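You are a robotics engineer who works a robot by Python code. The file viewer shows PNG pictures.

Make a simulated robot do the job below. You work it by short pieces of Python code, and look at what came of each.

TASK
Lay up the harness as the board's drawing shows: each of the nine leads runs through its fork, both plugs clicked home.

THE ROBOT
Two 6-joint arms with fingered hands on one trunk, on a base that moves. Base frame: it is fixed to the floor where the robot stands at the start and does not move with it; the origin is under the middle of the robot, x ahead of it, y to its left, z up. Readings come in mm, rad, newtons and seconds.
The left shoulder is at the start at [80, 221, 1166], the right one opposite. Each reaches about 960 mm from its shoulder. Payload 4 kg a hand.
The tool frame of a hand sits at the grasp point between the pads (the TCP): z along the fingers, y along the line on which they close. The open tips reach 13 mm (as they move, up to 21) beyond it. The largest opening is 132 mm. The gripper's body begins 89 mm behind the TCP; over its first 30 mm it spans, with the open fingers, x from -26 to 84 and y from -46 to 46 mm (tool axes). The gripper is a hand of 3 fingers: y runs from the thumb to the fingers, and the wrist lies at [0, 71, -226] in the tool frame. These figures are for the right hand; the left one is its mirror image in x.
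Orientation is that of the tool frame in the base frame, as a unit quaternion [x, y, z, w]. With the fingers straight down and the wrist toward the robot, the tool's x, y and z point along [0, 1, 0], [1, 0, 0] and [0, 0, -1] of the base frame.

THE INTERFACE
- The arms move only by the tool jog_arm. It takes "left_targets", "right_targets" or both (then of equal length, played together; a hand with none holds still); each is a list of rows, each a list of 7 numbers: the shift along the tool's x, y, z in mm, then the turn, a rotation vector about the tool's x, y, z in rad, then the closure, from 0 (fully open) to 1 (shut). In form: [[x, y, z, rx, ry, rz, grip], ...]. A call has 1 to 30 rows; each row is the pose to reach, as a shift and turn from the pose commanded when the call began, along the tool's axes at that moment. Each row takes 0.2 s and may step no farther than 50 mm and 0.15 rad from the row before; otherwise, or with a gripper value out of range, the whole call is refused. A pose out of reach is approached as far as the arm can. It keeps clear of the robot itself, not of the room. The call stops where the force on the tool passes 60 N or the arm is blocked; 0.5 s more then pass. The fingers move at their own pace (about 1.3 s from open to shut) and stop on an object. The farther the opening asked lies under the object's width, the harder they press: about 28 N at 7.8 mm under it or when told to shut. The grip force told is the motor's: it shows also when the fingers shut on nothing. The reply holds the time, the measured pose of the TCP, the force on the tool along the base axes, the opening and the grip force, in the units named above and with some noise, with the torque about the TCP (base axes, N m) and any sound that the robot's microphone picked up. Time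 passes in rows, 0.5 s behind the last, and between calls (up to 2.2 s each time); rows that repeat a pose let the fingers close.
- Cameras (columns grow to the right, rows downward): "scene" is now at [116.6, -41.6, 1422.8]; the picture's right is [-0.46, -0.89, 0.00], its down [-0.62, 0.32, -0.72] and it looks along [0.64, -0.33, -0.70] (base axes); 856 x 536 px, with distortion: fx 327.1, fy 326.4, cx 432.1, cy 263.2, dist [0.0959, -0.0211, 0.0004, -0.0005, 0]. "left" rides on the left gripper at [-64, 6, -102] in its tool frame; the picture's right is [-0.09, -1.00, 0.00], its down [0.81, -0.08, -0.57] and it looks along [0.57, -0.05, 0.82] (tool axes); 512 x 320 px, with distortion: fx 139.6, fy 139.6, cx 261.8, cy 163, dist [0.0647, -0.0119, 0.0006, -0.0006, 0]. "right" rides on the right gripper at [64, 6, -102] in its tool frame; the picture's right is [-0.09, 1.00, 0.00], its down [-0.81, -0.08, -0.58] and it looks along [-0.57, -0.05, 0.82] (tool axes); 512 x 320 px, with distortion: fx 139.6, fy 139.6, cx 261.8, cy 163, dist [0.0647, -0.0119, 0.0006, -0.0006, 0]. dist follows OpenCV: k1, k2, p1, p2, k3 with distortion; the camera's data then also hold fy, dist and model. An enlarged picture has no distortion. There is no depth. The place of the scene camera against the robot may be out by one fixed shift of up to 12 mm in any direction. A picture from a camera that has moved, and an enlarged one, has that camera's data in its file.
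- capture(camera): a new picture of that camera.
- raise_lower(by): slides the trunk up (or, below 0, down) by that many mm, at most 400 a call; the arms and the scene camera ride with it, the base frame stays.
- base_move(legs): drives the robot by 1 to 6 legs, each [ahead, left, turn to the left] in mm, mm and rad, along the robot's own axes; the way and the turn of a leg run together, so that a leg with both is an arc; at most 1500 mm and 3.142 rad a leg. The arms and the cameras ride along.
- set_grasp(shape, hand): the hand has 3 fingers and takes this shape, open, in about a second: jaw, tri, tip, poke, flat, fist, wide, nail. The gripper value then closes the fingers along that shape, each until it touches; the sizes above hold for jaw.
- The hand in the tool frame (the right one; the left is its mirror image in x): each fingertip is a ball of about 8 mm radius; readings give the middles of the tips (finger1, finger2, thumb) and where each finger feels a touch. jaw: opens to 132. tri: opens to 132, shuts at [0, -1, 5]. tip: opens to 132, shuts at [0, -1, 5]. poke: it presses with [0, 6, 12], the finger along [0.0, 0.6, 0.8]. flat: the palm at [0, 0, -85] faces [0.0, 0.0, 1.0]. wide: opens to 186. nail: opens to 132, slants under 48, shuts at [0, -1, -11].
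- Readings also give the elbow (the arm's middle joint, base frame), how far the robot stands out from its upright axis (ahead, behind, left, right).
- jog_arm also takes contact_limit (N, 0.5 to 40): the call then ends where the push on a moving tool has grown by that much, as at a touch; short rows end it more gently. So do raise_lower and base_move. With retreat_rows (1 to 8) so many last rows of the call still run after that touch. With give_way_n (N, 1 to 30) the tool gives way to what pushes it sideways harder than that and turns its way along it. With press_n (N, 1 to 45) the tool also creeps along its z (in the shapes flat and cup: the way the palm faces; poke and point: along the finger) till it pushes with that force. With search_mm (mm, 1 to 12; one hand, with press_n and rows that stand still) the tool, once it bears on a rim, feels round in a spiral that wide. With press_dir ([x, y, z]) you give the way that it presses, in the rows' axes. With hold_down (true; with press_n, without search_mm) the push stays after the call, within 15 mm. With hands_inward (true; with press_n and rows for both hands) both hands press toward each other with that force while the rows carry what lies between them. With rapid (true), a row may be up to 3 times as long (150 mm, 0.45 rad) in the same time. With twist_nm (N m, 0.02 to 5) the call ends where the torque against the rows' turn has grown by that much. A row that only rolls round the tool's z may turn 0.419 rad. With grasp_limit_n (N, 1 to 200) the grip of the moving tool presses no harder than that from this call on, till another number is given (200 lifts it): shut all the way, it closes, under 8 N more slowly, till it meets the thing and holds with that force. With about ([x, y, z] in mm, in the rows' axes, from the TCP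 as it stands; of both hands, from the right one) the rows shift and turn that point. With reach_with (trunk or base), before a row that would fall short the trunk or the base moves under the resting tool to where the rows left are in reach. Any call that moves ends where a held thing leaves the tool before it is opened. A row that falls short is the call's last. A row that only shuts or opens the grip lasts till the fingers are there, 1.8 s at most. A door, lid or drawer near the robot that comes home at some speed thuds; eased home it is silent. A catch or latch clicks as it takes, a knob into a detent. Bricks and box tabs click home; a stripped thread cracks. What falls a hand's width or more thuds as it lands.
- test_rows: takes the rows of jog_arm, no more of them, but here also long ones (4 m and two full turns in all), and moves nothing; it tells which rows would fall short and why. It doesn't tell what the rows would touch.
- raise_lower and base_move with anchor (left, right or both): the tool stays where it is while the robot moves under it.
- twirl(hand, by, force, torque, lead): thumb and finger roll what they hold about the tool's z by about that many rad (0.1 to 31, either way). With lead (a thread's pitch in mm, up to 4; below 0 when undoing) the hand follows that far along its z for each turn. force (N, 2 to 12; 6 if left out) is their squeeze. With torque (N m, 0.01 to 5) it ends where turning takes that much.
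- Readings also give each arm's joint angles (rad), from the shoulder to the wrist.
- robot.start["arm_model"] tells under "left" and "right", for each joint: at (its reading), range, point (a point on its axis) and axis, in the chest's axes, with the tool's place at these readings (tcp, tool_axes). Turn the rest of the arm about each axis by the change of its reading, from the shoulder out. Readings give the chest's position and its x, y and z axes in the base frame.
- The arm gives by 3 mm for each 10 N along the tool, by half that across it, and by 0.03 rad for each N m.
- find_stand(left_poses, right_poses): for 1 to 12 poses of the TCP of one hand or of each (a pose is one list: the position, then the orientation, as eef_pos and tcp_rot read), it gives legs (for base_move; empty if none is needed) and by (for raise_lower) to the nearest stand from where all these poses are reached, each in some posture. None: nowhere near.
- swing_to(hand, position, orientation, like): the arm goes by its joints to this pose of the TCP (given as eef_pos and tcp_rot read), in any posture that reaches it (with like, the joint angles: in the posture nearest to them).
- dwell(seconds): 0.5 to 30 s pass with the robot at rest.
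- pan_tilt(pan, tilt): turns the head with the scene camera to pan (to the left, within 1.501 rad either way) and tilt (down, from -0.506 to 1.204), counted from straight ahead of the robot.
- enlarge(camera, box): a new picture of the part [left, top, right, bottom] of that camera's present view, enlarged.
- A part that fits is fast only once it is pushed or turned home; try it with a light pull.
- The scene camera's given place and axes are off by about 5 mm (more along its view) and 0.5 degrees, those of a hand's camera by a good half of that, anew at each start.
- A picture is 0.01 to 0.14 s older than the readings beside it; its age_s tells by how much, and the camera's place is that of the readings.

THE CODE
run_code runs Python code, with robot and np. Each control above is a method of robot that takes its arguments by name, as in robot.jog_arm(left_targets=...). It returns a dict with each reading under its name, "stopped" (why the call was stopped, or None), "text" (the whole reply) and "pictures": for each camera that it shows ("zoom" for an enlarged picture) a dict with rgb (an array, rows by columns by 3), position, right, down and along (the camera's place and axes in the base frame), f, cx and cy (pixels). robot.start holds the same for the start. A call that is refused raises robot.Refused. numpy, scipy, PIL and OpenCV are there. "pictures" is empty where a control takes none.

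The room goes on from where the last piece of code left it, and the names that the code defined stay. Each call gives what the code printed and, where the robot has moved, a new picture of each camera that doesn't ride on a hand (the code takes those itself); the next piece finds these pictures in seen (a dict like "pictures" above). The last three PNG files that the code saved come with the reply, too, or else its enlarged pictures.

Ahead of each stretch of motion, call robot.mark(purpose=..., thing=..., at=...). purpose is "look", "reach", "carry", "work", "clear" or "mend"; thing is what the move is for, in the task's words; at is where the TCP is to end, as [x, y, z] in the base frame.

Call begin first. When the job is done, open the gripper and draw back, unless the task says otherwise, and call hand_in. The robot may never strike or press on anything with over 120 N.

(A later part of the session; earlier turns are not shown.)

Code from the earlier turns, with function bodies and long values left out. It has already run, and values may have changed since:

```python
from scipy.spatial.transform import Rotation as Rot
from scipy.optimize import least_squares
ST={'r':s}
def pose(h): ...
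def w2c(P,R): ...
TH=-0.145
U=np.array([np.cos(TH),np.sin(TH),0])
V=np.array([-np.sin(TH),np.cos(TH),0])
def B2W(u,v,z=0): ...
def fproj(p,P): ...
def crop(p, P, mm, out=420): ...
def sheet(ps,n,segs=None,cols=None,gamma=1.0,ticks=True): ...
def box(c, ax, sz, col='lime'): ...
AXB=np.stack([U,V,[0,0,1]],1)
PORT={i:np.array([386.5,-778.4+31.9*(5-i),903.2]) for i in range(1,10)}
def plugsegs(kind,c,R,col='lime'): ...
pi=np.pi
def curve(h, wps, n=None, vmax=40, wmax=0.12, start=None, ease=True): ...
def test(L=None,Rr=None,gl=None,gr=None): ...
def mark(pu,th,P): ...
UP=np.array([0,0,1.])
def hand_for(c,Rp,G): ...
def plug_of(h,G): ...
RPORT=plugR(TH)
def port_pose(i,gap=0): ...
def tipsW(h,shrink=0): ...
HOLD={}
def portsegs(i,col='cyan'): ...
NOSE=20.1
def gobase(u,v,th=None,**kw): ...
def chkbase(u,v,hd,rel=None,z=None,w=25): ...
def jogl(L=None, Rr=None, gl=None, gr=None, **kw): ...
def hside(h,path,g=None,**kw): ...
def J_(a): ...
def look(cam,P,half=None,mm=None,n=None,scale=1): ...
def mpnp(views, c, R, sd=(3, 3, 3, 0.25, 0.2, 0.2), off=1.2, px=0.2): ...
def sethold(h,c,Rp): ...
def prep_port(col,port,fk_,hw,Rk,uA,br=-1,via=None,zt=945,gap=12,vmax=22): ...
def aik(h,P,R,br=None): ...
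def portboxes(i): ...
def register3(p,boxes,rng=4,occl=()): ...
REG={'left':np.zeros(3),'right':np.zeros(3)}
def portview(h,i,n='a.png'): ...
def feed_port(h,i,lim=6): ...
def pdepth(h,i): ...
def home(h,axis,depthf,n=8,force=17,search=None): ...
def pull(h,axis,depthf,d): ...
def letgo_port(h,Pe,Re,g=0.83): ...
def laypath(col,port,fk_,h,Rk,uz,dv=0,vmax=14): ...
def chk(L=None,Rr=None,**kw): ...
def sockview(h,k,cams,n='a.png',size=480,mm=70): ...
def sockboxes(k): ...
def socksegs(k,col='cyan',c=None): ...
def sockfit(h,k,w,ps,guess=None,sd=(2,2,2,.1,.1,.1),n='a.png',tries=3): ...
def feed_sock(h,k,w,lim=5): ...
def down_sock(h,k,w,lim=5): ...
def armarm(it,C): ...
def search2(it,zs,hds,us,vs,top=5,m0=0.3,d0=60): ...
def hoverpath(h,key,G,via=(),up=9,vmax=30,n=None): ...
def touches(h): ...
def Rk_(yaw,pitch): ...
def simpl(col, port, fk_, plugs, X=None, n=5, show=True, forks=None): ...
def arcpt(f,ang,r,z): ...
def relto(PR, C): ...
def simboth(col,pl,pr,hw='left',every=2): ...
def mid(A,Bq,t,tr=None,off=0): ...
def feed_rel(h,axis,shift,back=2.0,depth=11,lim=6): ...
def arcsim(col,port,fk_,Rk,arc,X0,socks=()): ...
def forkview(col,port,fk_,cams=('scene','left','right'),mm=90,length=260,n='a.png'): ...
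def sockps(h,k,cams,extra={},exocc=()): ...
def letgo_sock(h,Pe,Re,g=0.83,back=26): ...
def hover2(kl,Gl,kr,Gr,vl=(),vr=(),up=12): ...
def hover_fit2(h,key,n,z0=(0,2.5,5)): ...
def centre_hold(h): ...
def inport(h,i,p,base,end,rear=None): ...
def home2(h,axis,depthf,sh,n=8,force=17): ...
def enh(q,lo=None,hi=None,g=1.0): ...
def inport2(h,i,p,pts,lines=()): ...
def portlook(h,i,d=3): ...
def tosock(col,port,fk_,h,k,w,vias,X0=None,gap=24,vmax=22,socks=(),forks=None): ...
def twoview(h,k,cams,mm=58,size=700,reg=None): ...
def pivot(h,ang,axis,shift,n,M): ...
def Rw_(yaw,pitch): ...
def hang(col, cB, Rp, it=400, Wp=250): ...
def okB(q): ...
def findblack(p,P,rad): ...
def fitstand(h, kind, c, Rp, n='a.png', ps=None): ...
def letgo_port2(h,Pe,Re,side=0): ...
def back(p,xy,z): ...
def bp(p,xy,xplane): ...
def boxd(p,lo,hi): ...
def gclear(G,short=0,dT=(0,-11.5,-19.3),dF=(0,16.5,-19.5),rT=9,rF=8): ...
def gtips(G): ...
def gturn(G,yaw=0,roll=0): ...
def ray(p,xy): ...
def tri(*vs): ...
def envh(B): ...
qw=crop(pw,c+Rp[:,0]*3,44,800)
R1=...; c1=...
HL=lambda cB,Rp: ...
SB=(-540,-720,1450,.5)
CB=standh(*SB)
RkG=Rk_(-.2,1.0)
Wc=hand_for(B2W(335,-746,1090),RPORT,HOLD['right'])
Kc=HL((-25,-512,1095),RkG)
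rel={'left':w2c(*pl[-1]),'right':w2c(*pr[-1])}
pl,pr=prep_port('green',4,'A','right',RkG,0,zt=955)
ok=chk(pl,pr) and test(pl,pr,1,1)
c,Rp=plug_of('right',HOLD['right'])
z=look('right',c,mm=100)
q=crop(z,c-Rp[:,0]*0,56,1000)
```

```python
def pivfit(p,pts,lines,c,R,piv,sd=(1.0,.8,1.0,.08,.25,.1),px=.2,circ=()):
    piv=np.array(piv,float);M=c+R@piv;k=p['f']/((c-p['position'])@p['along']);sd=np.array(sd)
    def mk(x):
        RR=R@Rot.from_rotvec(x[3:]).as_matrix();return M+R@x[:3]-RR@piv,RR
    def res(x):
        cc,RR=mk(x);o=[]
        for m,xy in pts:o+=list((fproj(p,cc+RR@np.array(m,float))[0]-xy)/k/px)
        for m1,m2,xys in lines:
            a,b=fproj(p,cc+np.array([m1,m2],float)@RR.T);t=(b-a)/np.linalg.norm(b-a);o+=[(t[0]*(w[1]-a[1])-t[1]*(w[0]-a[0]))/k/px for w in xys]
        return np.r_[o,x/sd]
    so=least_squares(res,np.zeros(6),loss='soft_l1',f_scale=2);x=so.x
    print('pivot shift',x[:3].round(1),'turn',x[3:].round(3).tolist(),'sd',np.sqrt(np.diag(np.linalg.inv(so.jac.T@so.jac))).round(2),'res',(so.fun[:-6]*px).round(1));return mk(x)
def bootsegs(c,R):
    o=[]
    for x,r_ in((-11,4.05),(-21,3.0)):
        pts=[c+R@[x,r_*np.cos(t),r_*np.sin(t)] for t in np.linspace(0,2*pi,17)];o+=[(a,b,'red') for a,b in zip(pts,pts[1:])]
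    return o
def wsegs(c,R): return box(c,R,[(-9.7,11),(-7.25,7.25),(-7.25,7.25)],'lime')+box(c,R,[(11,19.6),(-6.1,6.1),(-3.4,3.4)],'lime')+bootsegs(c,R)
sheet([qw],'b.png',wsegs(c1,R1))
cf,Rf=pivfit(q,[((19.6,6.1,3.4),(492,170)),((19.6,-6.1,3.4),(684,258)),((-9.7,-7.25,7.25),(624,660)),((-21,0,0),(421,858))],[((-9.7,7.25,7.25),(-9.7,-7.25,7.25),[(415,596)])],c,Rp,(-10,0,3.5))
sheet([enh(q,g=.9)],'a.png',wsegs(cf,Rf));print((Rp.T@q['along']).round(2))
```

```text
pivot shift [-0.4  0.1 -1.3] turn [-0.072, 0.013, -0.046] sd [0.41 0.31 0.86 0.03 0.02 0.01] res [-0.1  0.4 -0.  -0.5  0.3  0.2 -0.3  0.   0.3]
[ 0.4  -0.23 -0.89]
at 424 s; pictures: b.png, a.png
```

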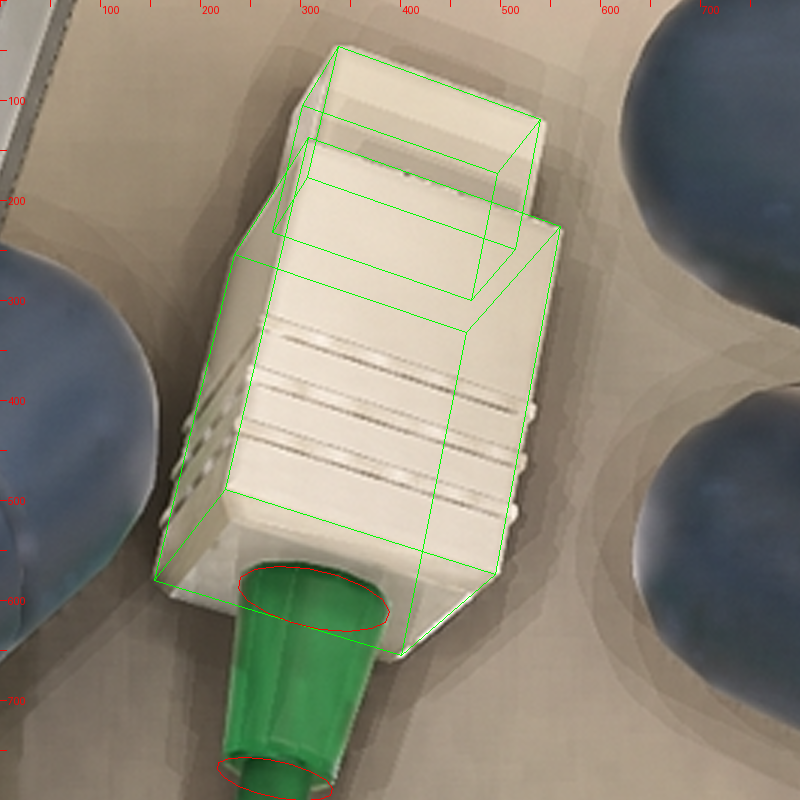

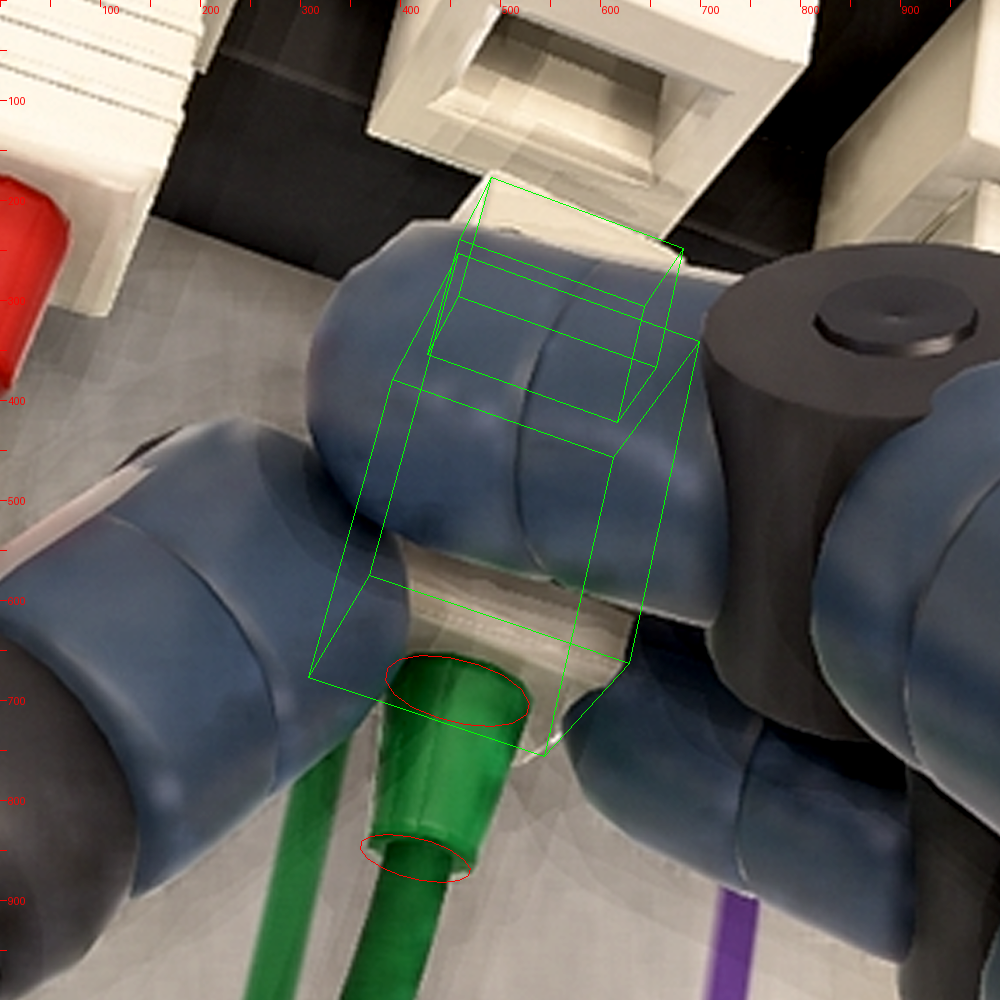

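```python
zs=[look('right',c,mm=60) for i in range(6)];zz=dict(zs[0]);zz['rgb']=np.mean([a['rgb'].astype(float) for a in zs],0).astype(np.uint8)
zs=[look('right',c+Rp[:,0]*17,mm=50) for i in range(6)];zn=dict(zs[0]);zn['rgb']=np.mean([a['rgb'].astype(float) for a in zs],0).astype(np.uint8)
zs=[look('right',c-Rp[:,0]*14,mm=50) for i in range(6)];zr=dict(zs[0]);zr['rgb']=np.mean([a['rgb'].astype(float) for a in zs],0).astype(np.uint8)
qn=crop(zn,c+Rp[:,0]*19,24,800);qr=crop(zr,c-Rp[:,0]*13,26,800)
sheet([enh(qn,lo=120,hi=255,g=1.5)],'a.png');sheet([enh(qr,g=.8)],'b.png')
```

```text
at 424 s; pictures: a.png, b.png
```

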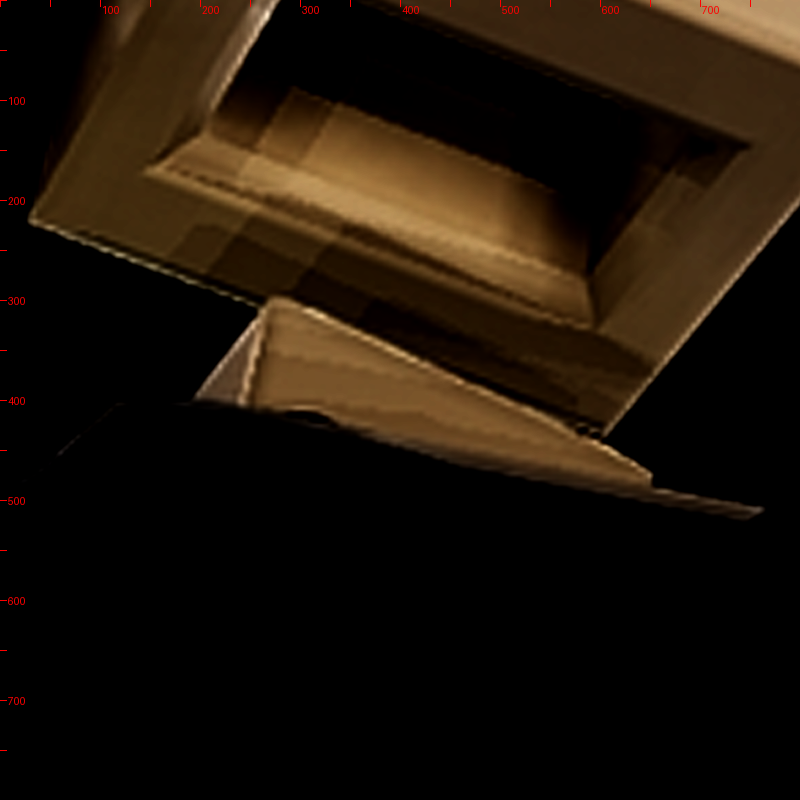

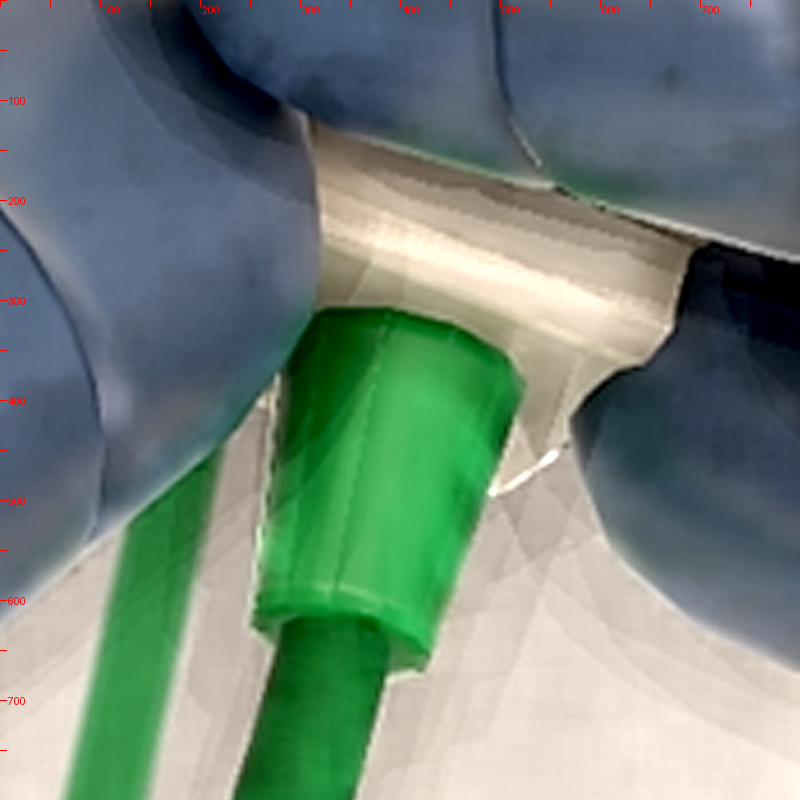

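```python
def onplane(p,xy,c,R,ax,val):
    o,d=ray(p,xy);o=R.T@(o-c);d=R.T@d;return (o+d*(val-o[ax])/d[ax]).round(2)
print('rear edge',onplane(qw,(240,520),c1,R1,0,-11),onplane(qw,(475,590),c1,R1,0,-11),'nose edge',onplane(qw,(352,46),c1,R1,2,3.4),onplane(qw,(530,108),c1,R1,2,3.4),'corners',onplane(qw,(335,46),c1,R1,2,3.4),onplane(qw,(546,120),c1,R1,2,3.4))
print('boot end',onplane(qw,(279,770),c1,R1,2,0),'boot base top',onplane(qw,(315,561),c1,R1,0,-11),onplane(qw,(390,605),c1,R1,0,-11),'nose side',onplane(qw,(313,140),c1,R1,2,3.4))
cv=lambda p,xy:fproj(q,ray(p,xy)[0]+ray(p,xy)[1]*120)[0]
pts=[((19.5,6.25,3.4),cv(qn,(268,298))),((19.5,-6.25,3.4),cv(qn,(652,472))),((-20.7,0,0),cv(qr,(342,636))),((-11,0,0),cv(qr,(403,368)))]
lines=[((19.8,5,3.4),(19.8,-5,3.4),[cv(qn,(297,300)),cv(qn,(603,443))]),((-11,6,6.1),(-11,-6,6.1),[cv(qr,(320,238)),cv(qr,(643,362))]),((11,-7.25,7.25),(-10,-7.25,7.25),[cv(qr,(690,252)),cv(qr,(673,325))])]
cf,Rf=pivfit(q,pts,lines,c,Rp,(-10,0,3.5),sd=(1,.8,1,.15,.25,.1),px=.12)
sheet([enh(qn,lo=60,hi=255),enh(qr,g=.8)],'a.png',wsegs(cf,Rf))
```

```text
rear edge [-11.     6.15   7.14] [-11.    -6.25   7.58] nose edge [19.95  5.38  3.4 ] [20.09 -5.37  3.4 ] corners [19.56  6.31  3.4 ] [19.7  -6.42  3.4 ]
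boot end [-20.47  -0.11   0.  ] boot base top [-11.     1.53   5.02] [-11.    -3.45   2.4 ] nose side [13.36  6.3   3.4 ]
pivot shift [-0.4  0.1 -0.7] turn [-0.01, 0.035, -0.049] sd [0.34 0.26 0.71 0.02 0.01 0.01] res [ 0.   0.2 -0.1 -0.2 -0.4 -0.2 -0.2 -0.1 -0.2  0.2 -0.1  0.   0.6  0.6]
at 424 s; pictures: a.png
```

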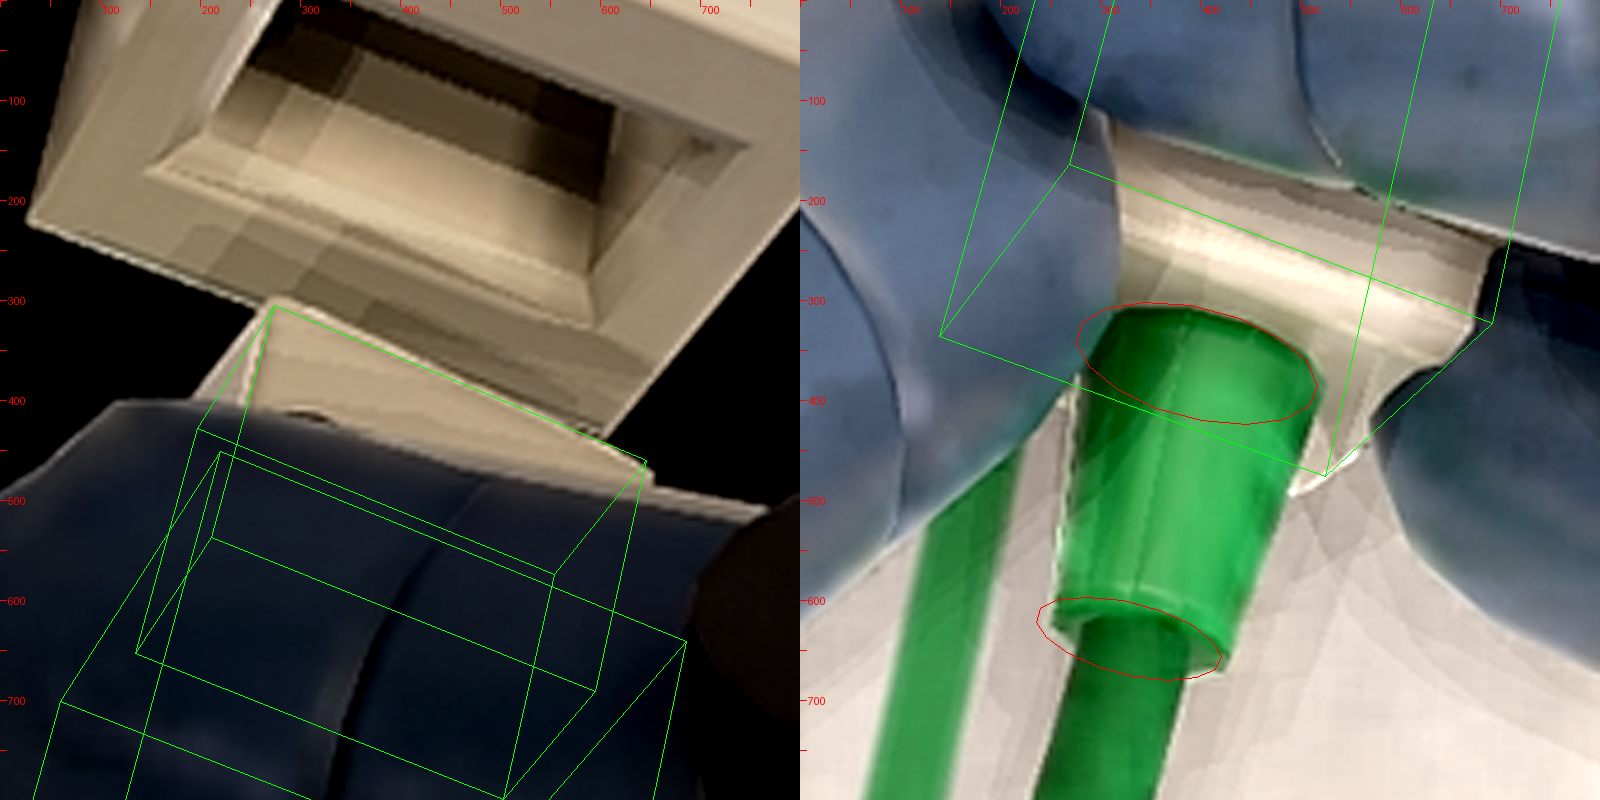

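```python
pts=[((19.6,6.35,3.4),cv(qn,(266,299))),((19.6,-6.35,3.4),cv(qn,(652,473))),((-20.5,-0.1,0),cv(qr,(342,636))),((-11,-3.45,2.4),cv(qr,(524,384)))]
lines=[((20,5,3.4),(20,-5,3.4),[cv(qn,(297,300)),cv(qn,(603,443))]),((-11,6.15,7.14),(-11,-6.25,7.58),[cv(qr,(320,238)),cv(qr,(643,362))]),((19.6,6.3,3.4),(13,6.3,3.4),[cv(qn,(245,402))])]
for sp in(.25,.03):
  for sr in(.15,.03):
    cf,Rf=pivfit(q,pts,lines,c,Rp,(-10,0,3.5),sd=(1,.8,1,sr,sp,.1),px=.12);print('  nose',(Rp.T@(cf+Rf[:,0]*NOSE-c)).round(1))
cf,Rf=pivfit(q,pts,lines,c,Rp,(-10,0,3.5),sd=(1,.8,1,.1,.25,.1),px=.12)
sheet([enh(qn,lo=60,hi=255),enh(qr,g=.8)],'a.png',wsegs(cf,Rf))
```

```text
pivot shift [-0.6 -0.3 -1.2] turn [0.055, 0.017, -0.033] sd [0.32 0.22 0.66 0.02 0.01 0.01] res [ 0.1  0.1 -0.1 -0.1 -0.1  0.1 -0.1  0.1 -0.   0.1  0.1  0.2  0. ]
  nose [19.4 -1.1 -1.7]
pivot shift [-0.6 -0.3 -1.1] turn [0.043, 0.019, -0.035] sd [0.32 0.21 0.66 0.02 0.01 0.  ] res [ 0.1  0.1 -0.1 -0.1 -0.1  0.1 -0.1  0.1 -0.1  0.1  0.   0.2  0. ]
  nose [19.4 -1.2 -1.7]
pivot shift [-0.6 -0.4 -1.3] turn [0.056, 0.016, -0.033] sd [0.32 0.21 0.65 0.02 0.01 0.01] res [ 0.1  0.1 -0.1 -0.1 -0.1  0.1 -0.1  0.1 -0.   0.1  0.   0.2  0. ]
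  nose [19.5 -1.1 -1.8]
pivot shift [-0.6 -0.3 -1.2] turn [0.043, 0.017, -0.035] sd [0.31 0.21 0.64 0.02 0.01 0.  ] res [ 0.1  0.1 -0.1 -0.1 -0.1  0.1 -0.1  0.1 -0.1  0.1  0.   0.2  0. ]
  nose [19.4 -1.2 -1.7]
pivot shift [-0.6 -0.3 -1.2] turn [0.054, 0.018, -0.033] sd [0.32 0.22 0.66 0.02 0.01 0.01] res [ 0.1  0.1 -0.1 -0.1 -0.1  0.1 -0.1  0.1 -0.   0.1  0.1  0.2  0. ]
at 424 s; pictures: a.png
```

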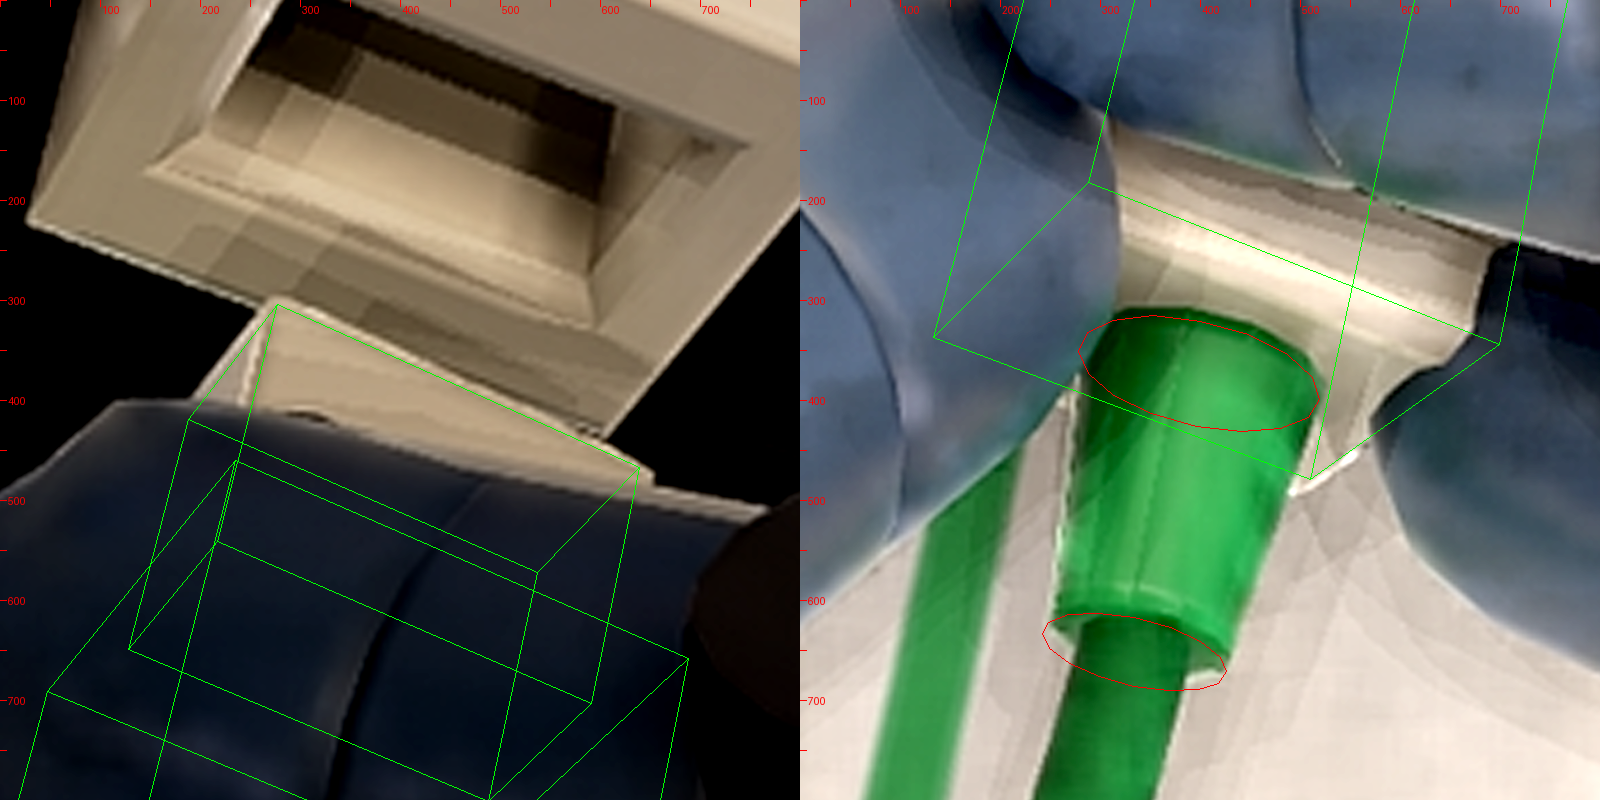

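```python
sethold('right',cf,Rf); touches('right')
mark('work','green white plug into port 4',hand_for(*port_pose(4),HOLD['right'])[0]);r=feed_port('right',4);print(ST['r']['right_ft_torque'])
p=portlook('right',4,pdepth('right',4))
```

```text
tips [[-2.8, 9.4, 19.3], [-8.4, -13.0, 4.4], [-11.0, 13.7, 3.3]]
right contacts on plug [[-8.0, -6.5, 5.2], [-8.0, 8.7, 3.9]]
t 427.1 stopped stopped in row 15 (right hand): the force on the tool changed by as much as ['right_touch: [-, [-9.1, 11.0, 6.1], [-0.9, -1.9, 3.4]]']
  right [ 356.8 -741.   911.6] F(uvz) [-3.  -0.   0.7] w 5.8 g 22.0 miss [-8.4 -1.3 -1.1] 0.008
depth 2.7
[0.01, 0.08, 0.0]
register right [-0.1 -0.2  0. ] score 0.58 158
 with depth [ 2.4 -0.9 -3. ]
at 427 s; pictures: scene, a.png
```

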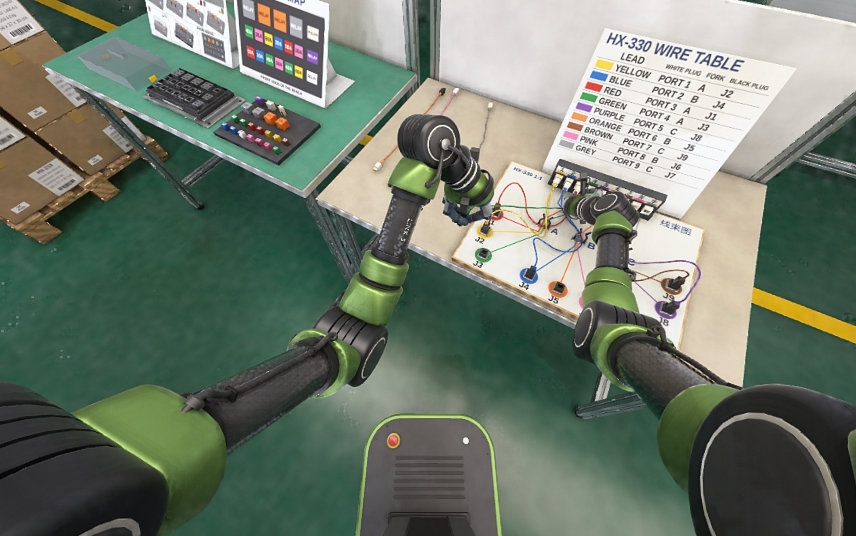

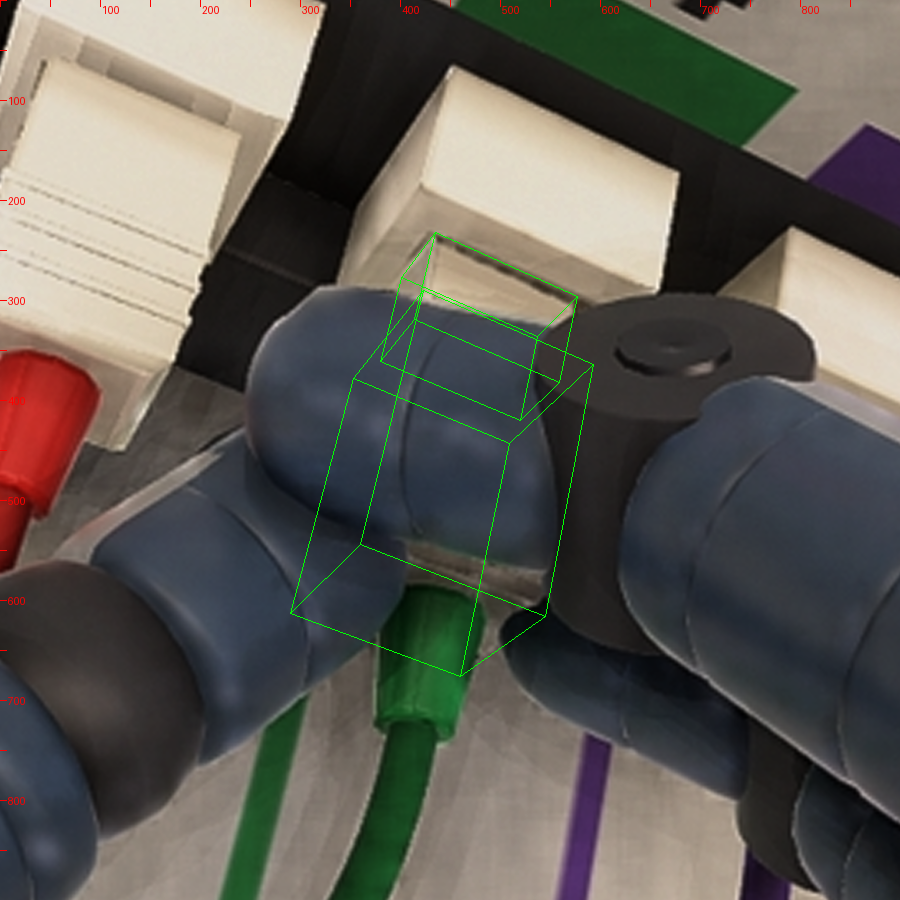

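```python
def lookn(cam,P,mm,n=5):
    zs=[look(cam,P,mm=mm) for i in range(n)];z=dict(zs[0]);z['rgb']=np.mean([a['rgb'].astype(float) for a in zs],0).astype(np.uint8);return z
c,Rp=plug_of('right',HOLD['right']);q=crop(lookn('right',c,100),c,56,1000)
qn=crop(lookn('right',c+Rp[:,0]*17,50),c+Rp[:,0]*18,26,800);qr=crop(lookn('right',c-Rp[:,0]*14,50),c-Rp[:,0]*13,26,800)
sheet([enh(qn,lo=60,hi=255,g=1.3)],'a.png');sheet([enh(qr,g=.7)],'b.png');touches('right');print([(Rp.T@(t-c)).round(1).tolist() for t,_r in tipsW('right')],ST['r']['right_fingertips'])
```

```text
right contacts on plug [[-6.7, -8.3, 4.7], [-8.5, 7.1, 6.3]]
[[-4.4, 12.1, 16.7], [-6.8, -13.0, 4.5], [-10.0, 11.9, 5.9]] [[11.1, -0.6, 1.3], [-11.7, 15.0, 6.2], [0.6, -6.6, 2.2]]
at 431 s; pictures: a.png, b.png
```

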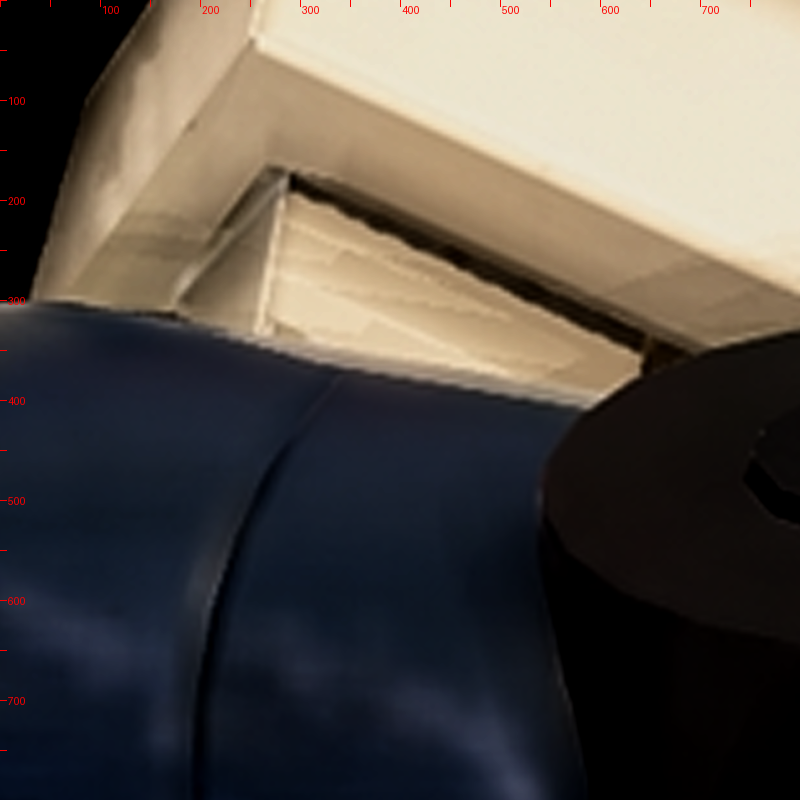

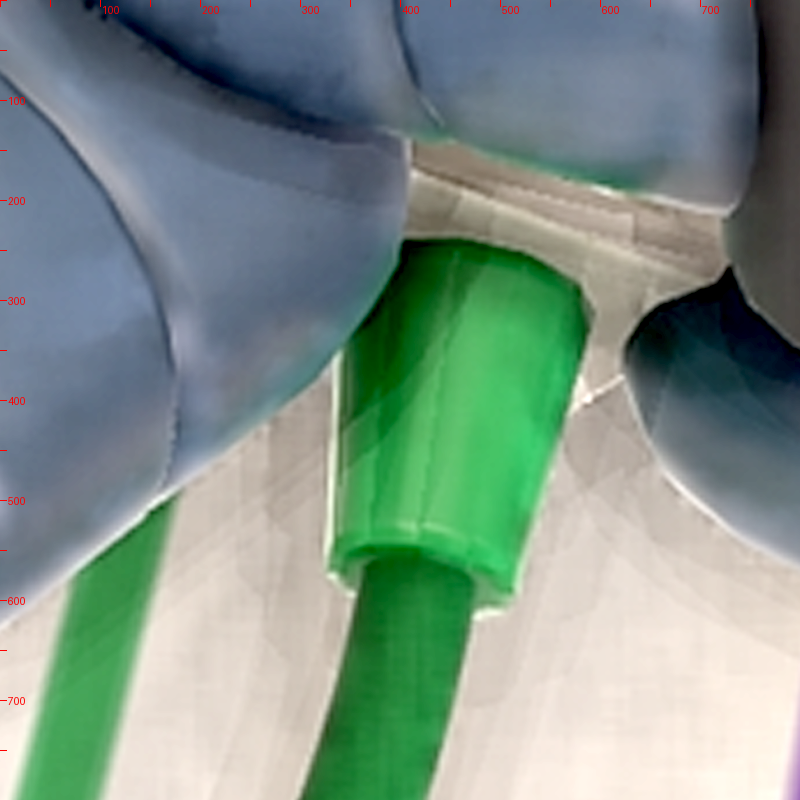

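```python
REG['right']=AXB@np.array([1.3,-0.5,-1.0])
pts=[((-20.5,-0.1,0),cv(qr,(420,578))),((-11,-3.45,2.4),cv(qr,(591,315)))]
lines=[((-11,6.15,7.14),(-11,-6.25,7.58),[cv(qr,(412,172)),cv(qr,(700,282))]),((19.6,6.3,3.4),(13,6.3,3.4),[cv(qn,(285,205)),cv(qn,(265,330))])]
cP,RP=port_pose(4,9.1-3);cP=cP-REG['right']
cf,Rf=pivfit(q,pts,lines,cP,RP,(18,0,0),sd=(3,.5,.5,.04,.12,.15),px=.12)
q2=dict(q);q2['position']=q['position']+REG['right']
sheet([enh(q,g=.9)],'a.png',wsegs(cf,Rf)+[(a_-REG['right'],b_-REG['right'],'cyan') for a_,b_,_c in portsegs(4)])
print('depth',(cf+Rf[:,0]*NOSE-B2W(*PORT[4])+REG['right'])@U,[(Rf.T@(t-cf)).round(1).tolist() for t,_r in tipsW('right')],'vs hold',Rot.from_matrix(Rp.T@Rf).as_rotvec().round(3),(Rp.T@(cf-c)).round(1))
```

```text
pivot shift [ 0.1 -0.1 -0. ] turn [0.059, 0.006, 0.049] sd [0.37 0.27 0.46 0.04 0.02 0.01] res [-0.   0.  -0.   0.  -0.1  0.2  0.1 -0. ]
depth 3.0757109362967014 [[-4.9, 13.2, 13.8], [-8.2, -12.5, 2.9], [-10.3, 12.6, 3.0]] vs hold [0.06 0.01 0.05] [ 0.8 -0.1  2.2]
at 431 s; pictures: a.png
```

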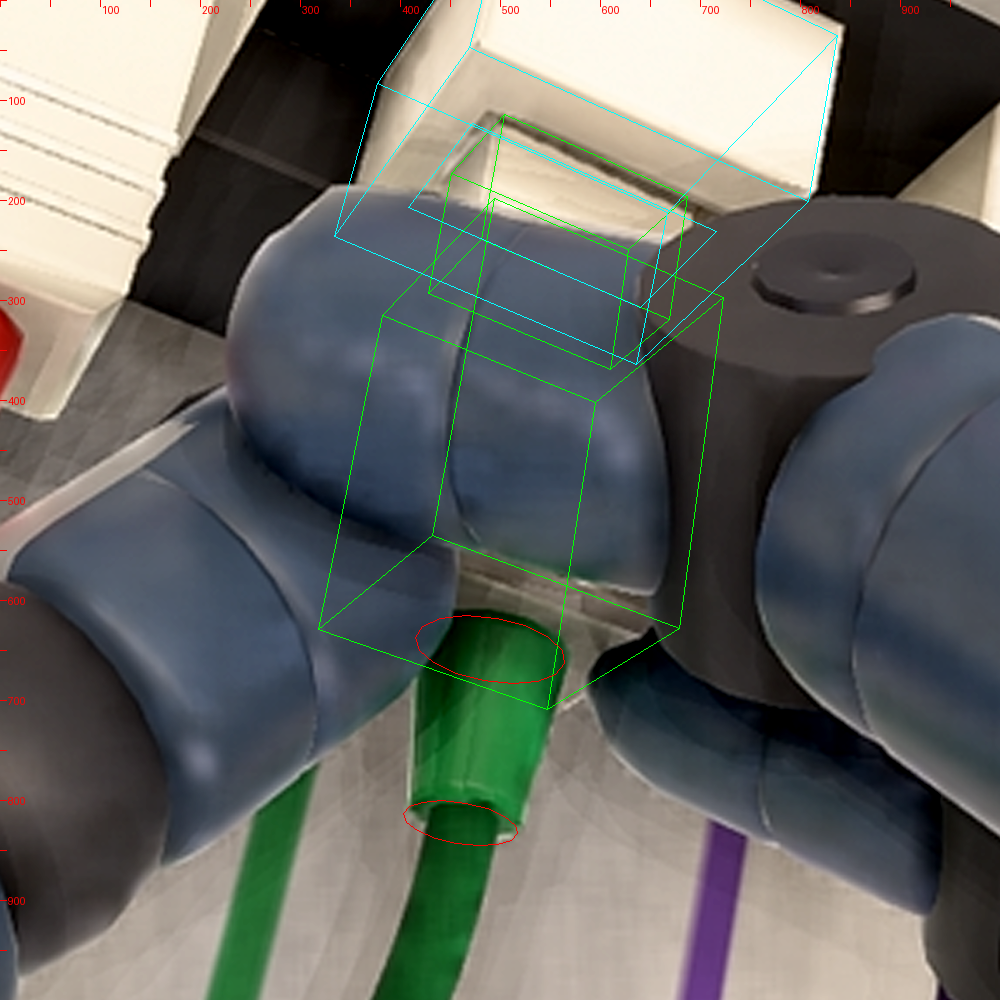

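```python
c_=cf-UP*1.0;sethold('right',c_,Rf);REG['right']=AXB@np.array([1.3,-0.5,0.])
M=c_+Rf[:,0]*17;path=pivot('right',-0.04,UP,V*0.3,2,M);path=path+[path[-1]]*6;P,R=pose('right')
r=hside('right',path,press_n=17,press_dir=(R.T@U).tolist());print('depth %.1f'%pdepth('right',4),r['text'].count('snap'),[l for l in r['text'].split('\n') if 'sound' in l or 'snap' in l or 'click' in l]);touches('right')
if 'snap' in r['text'] or 'click' in r['text']:
    f=-np.array(r['right_contact_force'])@U;print(pull('right',U,lambda:round(pdepth('right',4),1),(f+4.0)/1.62))
p=portlook('right',4,9.1)
```

```text
tips [[-4.9, 13.2, 14.8], [-8.3, -12.4, 3.9], [-10.3, 12.7, 4.0]]
t 435.4 stopped  ['right_mean force: [-15.51, -0.13, 3.18]', 'right_touch: [-, [-9.0, 12.2, 5.1], [-1.4, -2.7, 1.8]]']
  right [ 361.2 -740.5  911. ] F(uvz) [-17.8  -2.9   3.3] w 7.3 g 22.1 miss [ 4.1 -0.9 -0.6] 0.013
depth 7.1 0 []
right contacts on plug [[-8.5, -8.5, 5.0], [-10.8, 8.4, 4.7]]
register right [ 0.1 -0.6  0.2] score 0.66 90
 with depth [ 1.2 -0.9 -1.3]
at 436 s; pictures: scene, a.png
```

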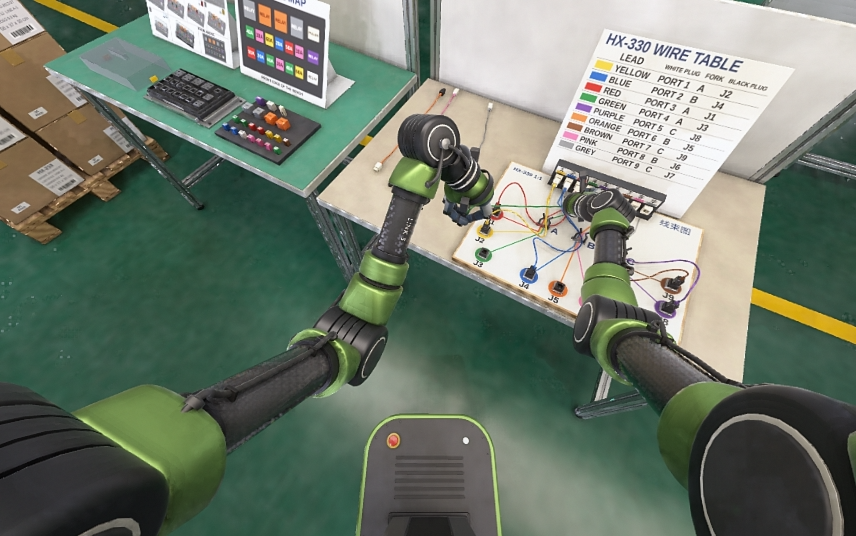

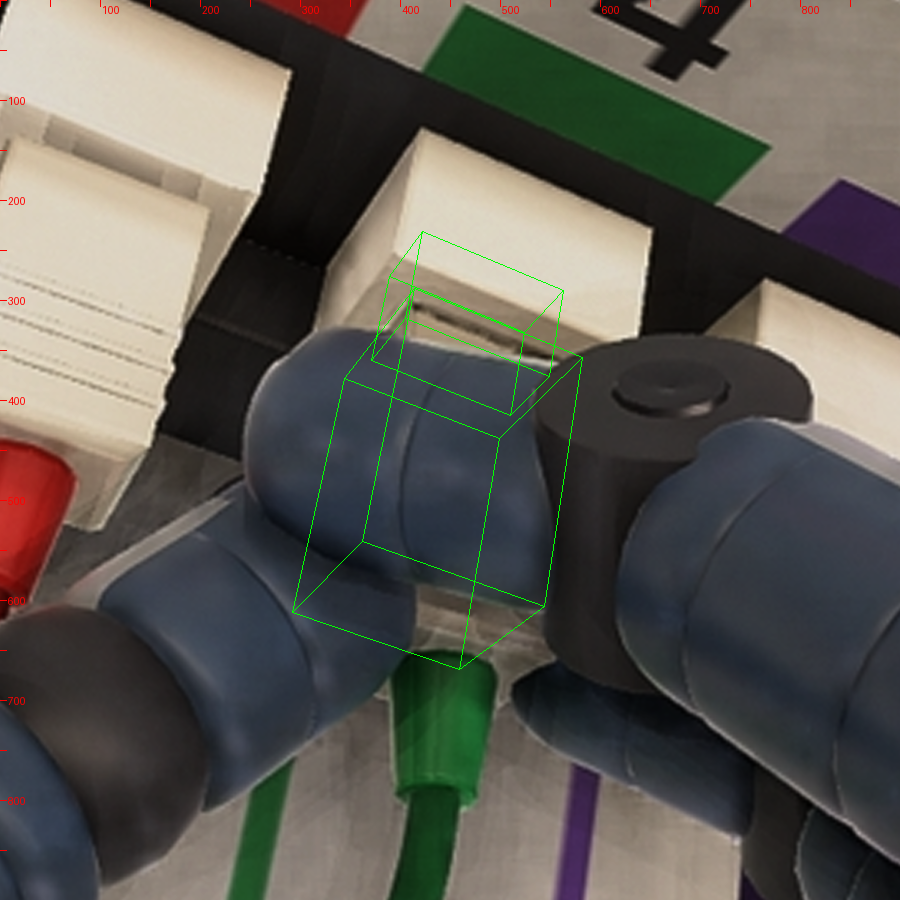

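```python
c,Rp=plug_of('right',HOLD['right']);q=crop(lookn('right',c,100,2),c,56,1000)
sheet([enh(q,g=.8)],'a.png');print(ST['r']['right_fingertips'],ST['r']['right_ft_torque'])
```

```text
[[12.4, -0.4, 0.7], [-12.4, 15.5, 6.0], [0.2, -5.6, 1.2]] [-0.1, 0.08, -0.14]
at 436 s; pictures: a.png
```

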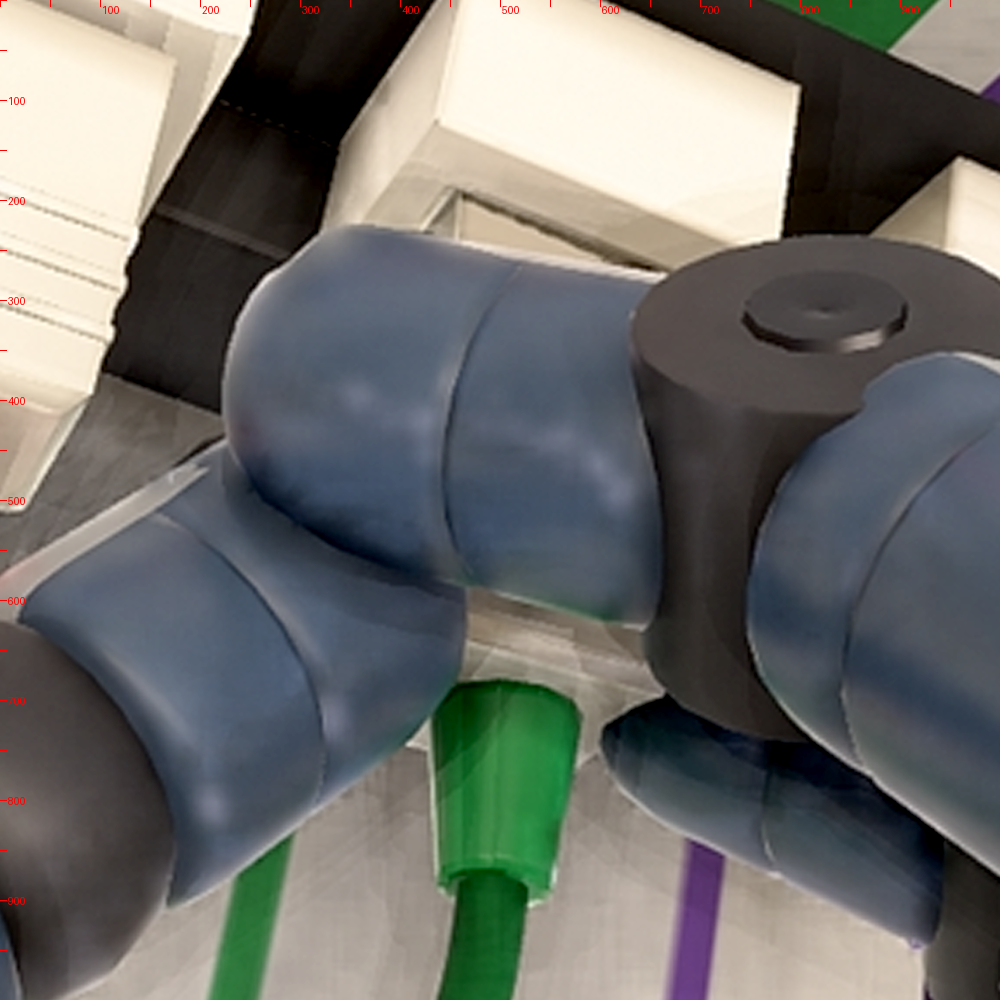

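```python
pts=[((-20.5,-0.1,0),(496,888)),((-11,-3.45,2.4),(581,712))]
lines=[((-11,6.15,7.14),(-11,-6.25,7.58),[(466,645),(650,690)]),((19.6,6.3,3.4),(13,6.3,3.4),[(461,205),(459,238)])]
RG_=AXB@np.array([0.8,-0.8,-0.7]);cP,RP=port_pose(4,9.1-3);cP=cP-RG_
cf,Rf=pivfit(q,pts,lines,cP,RP,(17,0,0),sd=(3,.4,.4,.04,.12,.25),px=.12)
sheet([enh(q,g=.9)],'a.png',wsegs(cf,Rf)+[(a_-RG_,b_-RG_,'cyan') for a_,b_,_c in portsegs(4)])
print('depth',(cf+Rf[:,0]*NOSE-B2W(*PORT[4])+RG_)@U,[(Rf.T@(t-cf)).round(1).tolist() for t,_r in tipsW('right')])
h0=B2W(*PORT[4])-RG_-U*11;print('tips vs home plug',[(AXB.T@(t-h0)).round(1).tolist() for t,_r in tipsW('right')])
P,R=pose('right')
for tip,d,r_ in zip(ST['r']['right_fingertips'],((0,20,-14),(0,16.5,-19.5),(0,-13,-18.5)),(8,8,9)):
    pts_=(P+(np.array(tip)+np.linspace(0,1.5,31)[:,None]*np.array(d))@R.T-h0)@AXB
    print([round(float(boxd(pts_,np.array([-11,s*31.9-7.3,-7.3]),np.array([11,s*31.9+7.3,7.3])).min()-r_),1) for s in(1,-1)])
```

```text
pivot shift [ 1.2 -0.2  0.1] turn [0.028, 0.011, 0.104] sd [0.33 0.24 0.38 0.03 0.02 0.01] res [-0.1 -0.1  0.1  0.2 -0.   0.1 -0.  -0. ]
depth 4.15077576125138 [[-0.9, 14.2, 14.9], [-7.4, -12.0, 1.9], [-7.5, 13.0, 3.4]]
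tips vs home plug [[-7.1, 11.6, 15.6], [-11.0, -14.7, 1.9], [-13.6, 10.1, 4.1]]
[7.4, 23.4]
[31.3, -1.0]
[4.6, 25.8]
at 436 s; pictures: a.png
```

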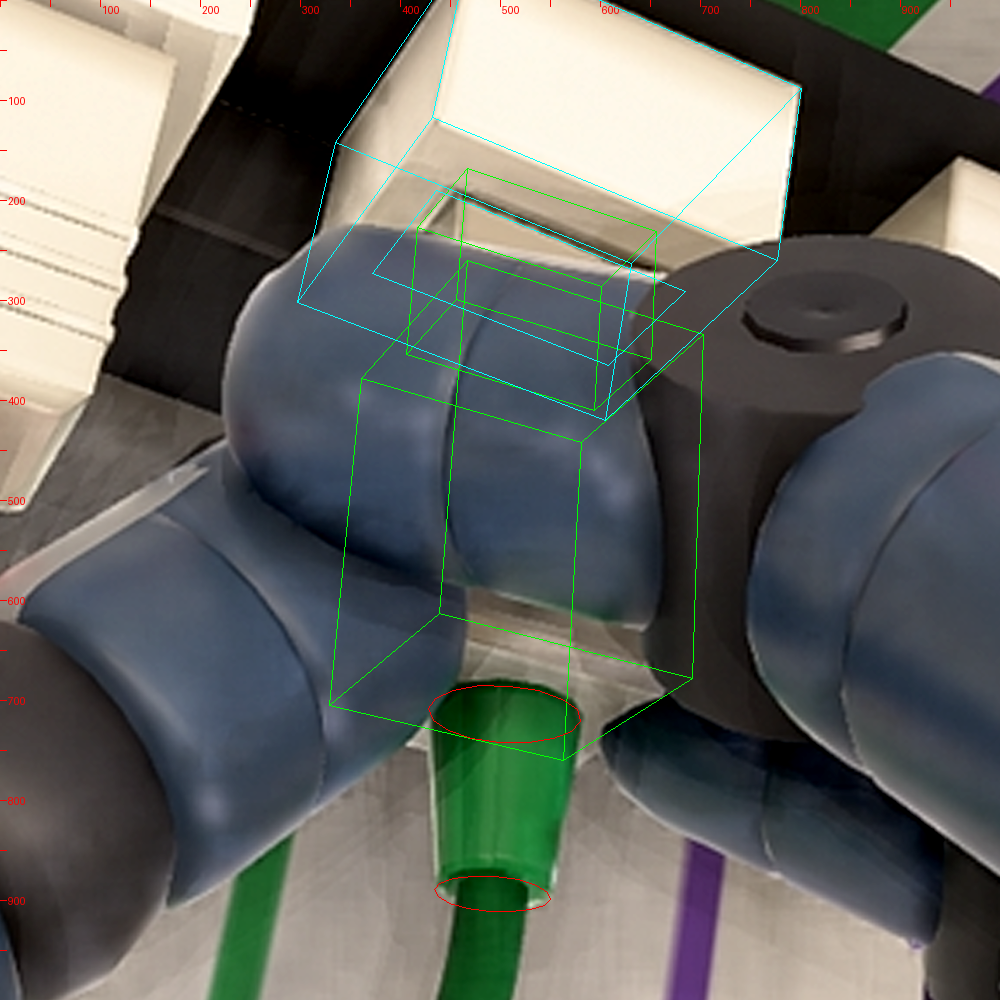

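```python
sethold('right',cf,Rf);REG['right']=RG_
M=cf+Rf[:,0]*17;path=pivot('right',-0.07,UP,V*1.4,4,M);path=path+[path[-1]]*4;P,R=pose('right')
r=hside('right',path,press_n=17,press_dir=(R.T@U).tolist());print('depth %.1f'%pdepth('right',4),[l for l in r['text'].split('\n') if 'sound' in l or 'snap' in l or 'click' in l]);touches('right')
if 'snap' in r['text'] or 'click' in r['text']:
    f=-np.array(r['right_contact_force'])@U;print(pull('right',U,lambda:round(pdepth('right',4),1),(f+4.0)/1.62))
c,Rp=plug_of('right',HOLD['right']);q=crop(lookn('right',c,110,2),c,66,1000);cP,RP=port_pose(4,0)
sheet([enh(q,g=.8)],'a.png',wsegs(cP-RG_,RP)+[(a_-RG_,b_-RG_,'cyan') for a_,b_,_c in portsegs(4)]);print(ST['r']['right_ft_torque'])
```

```text
tips [[-0.9, 14.2, 14.9], [-7.4, -12.0, 1.9], [-7.5, 13.0, 3.4]]
t 437.3 stopped  ['right_mean force: [-15.68, -1.78, 2.67]', 'right_touch: [-, [-8.9, 12.1, 5.0], [-0.8, -1.1, 1.7]]']
  right [ 363.6 -736.9  911.7] F(uvz) [-15.9  -4.3   2.4] w 7.3 g 22.5 miss [2.  0.4 0.7] 0.002
depth 6.1 []
right contacts on plug [[-6.9, -7.2, 3.3], [-7.1, 8.6, 4.6]]
[-0.06, 0.12, -0.13]
at 438 s; pictures: scene, a.png
```

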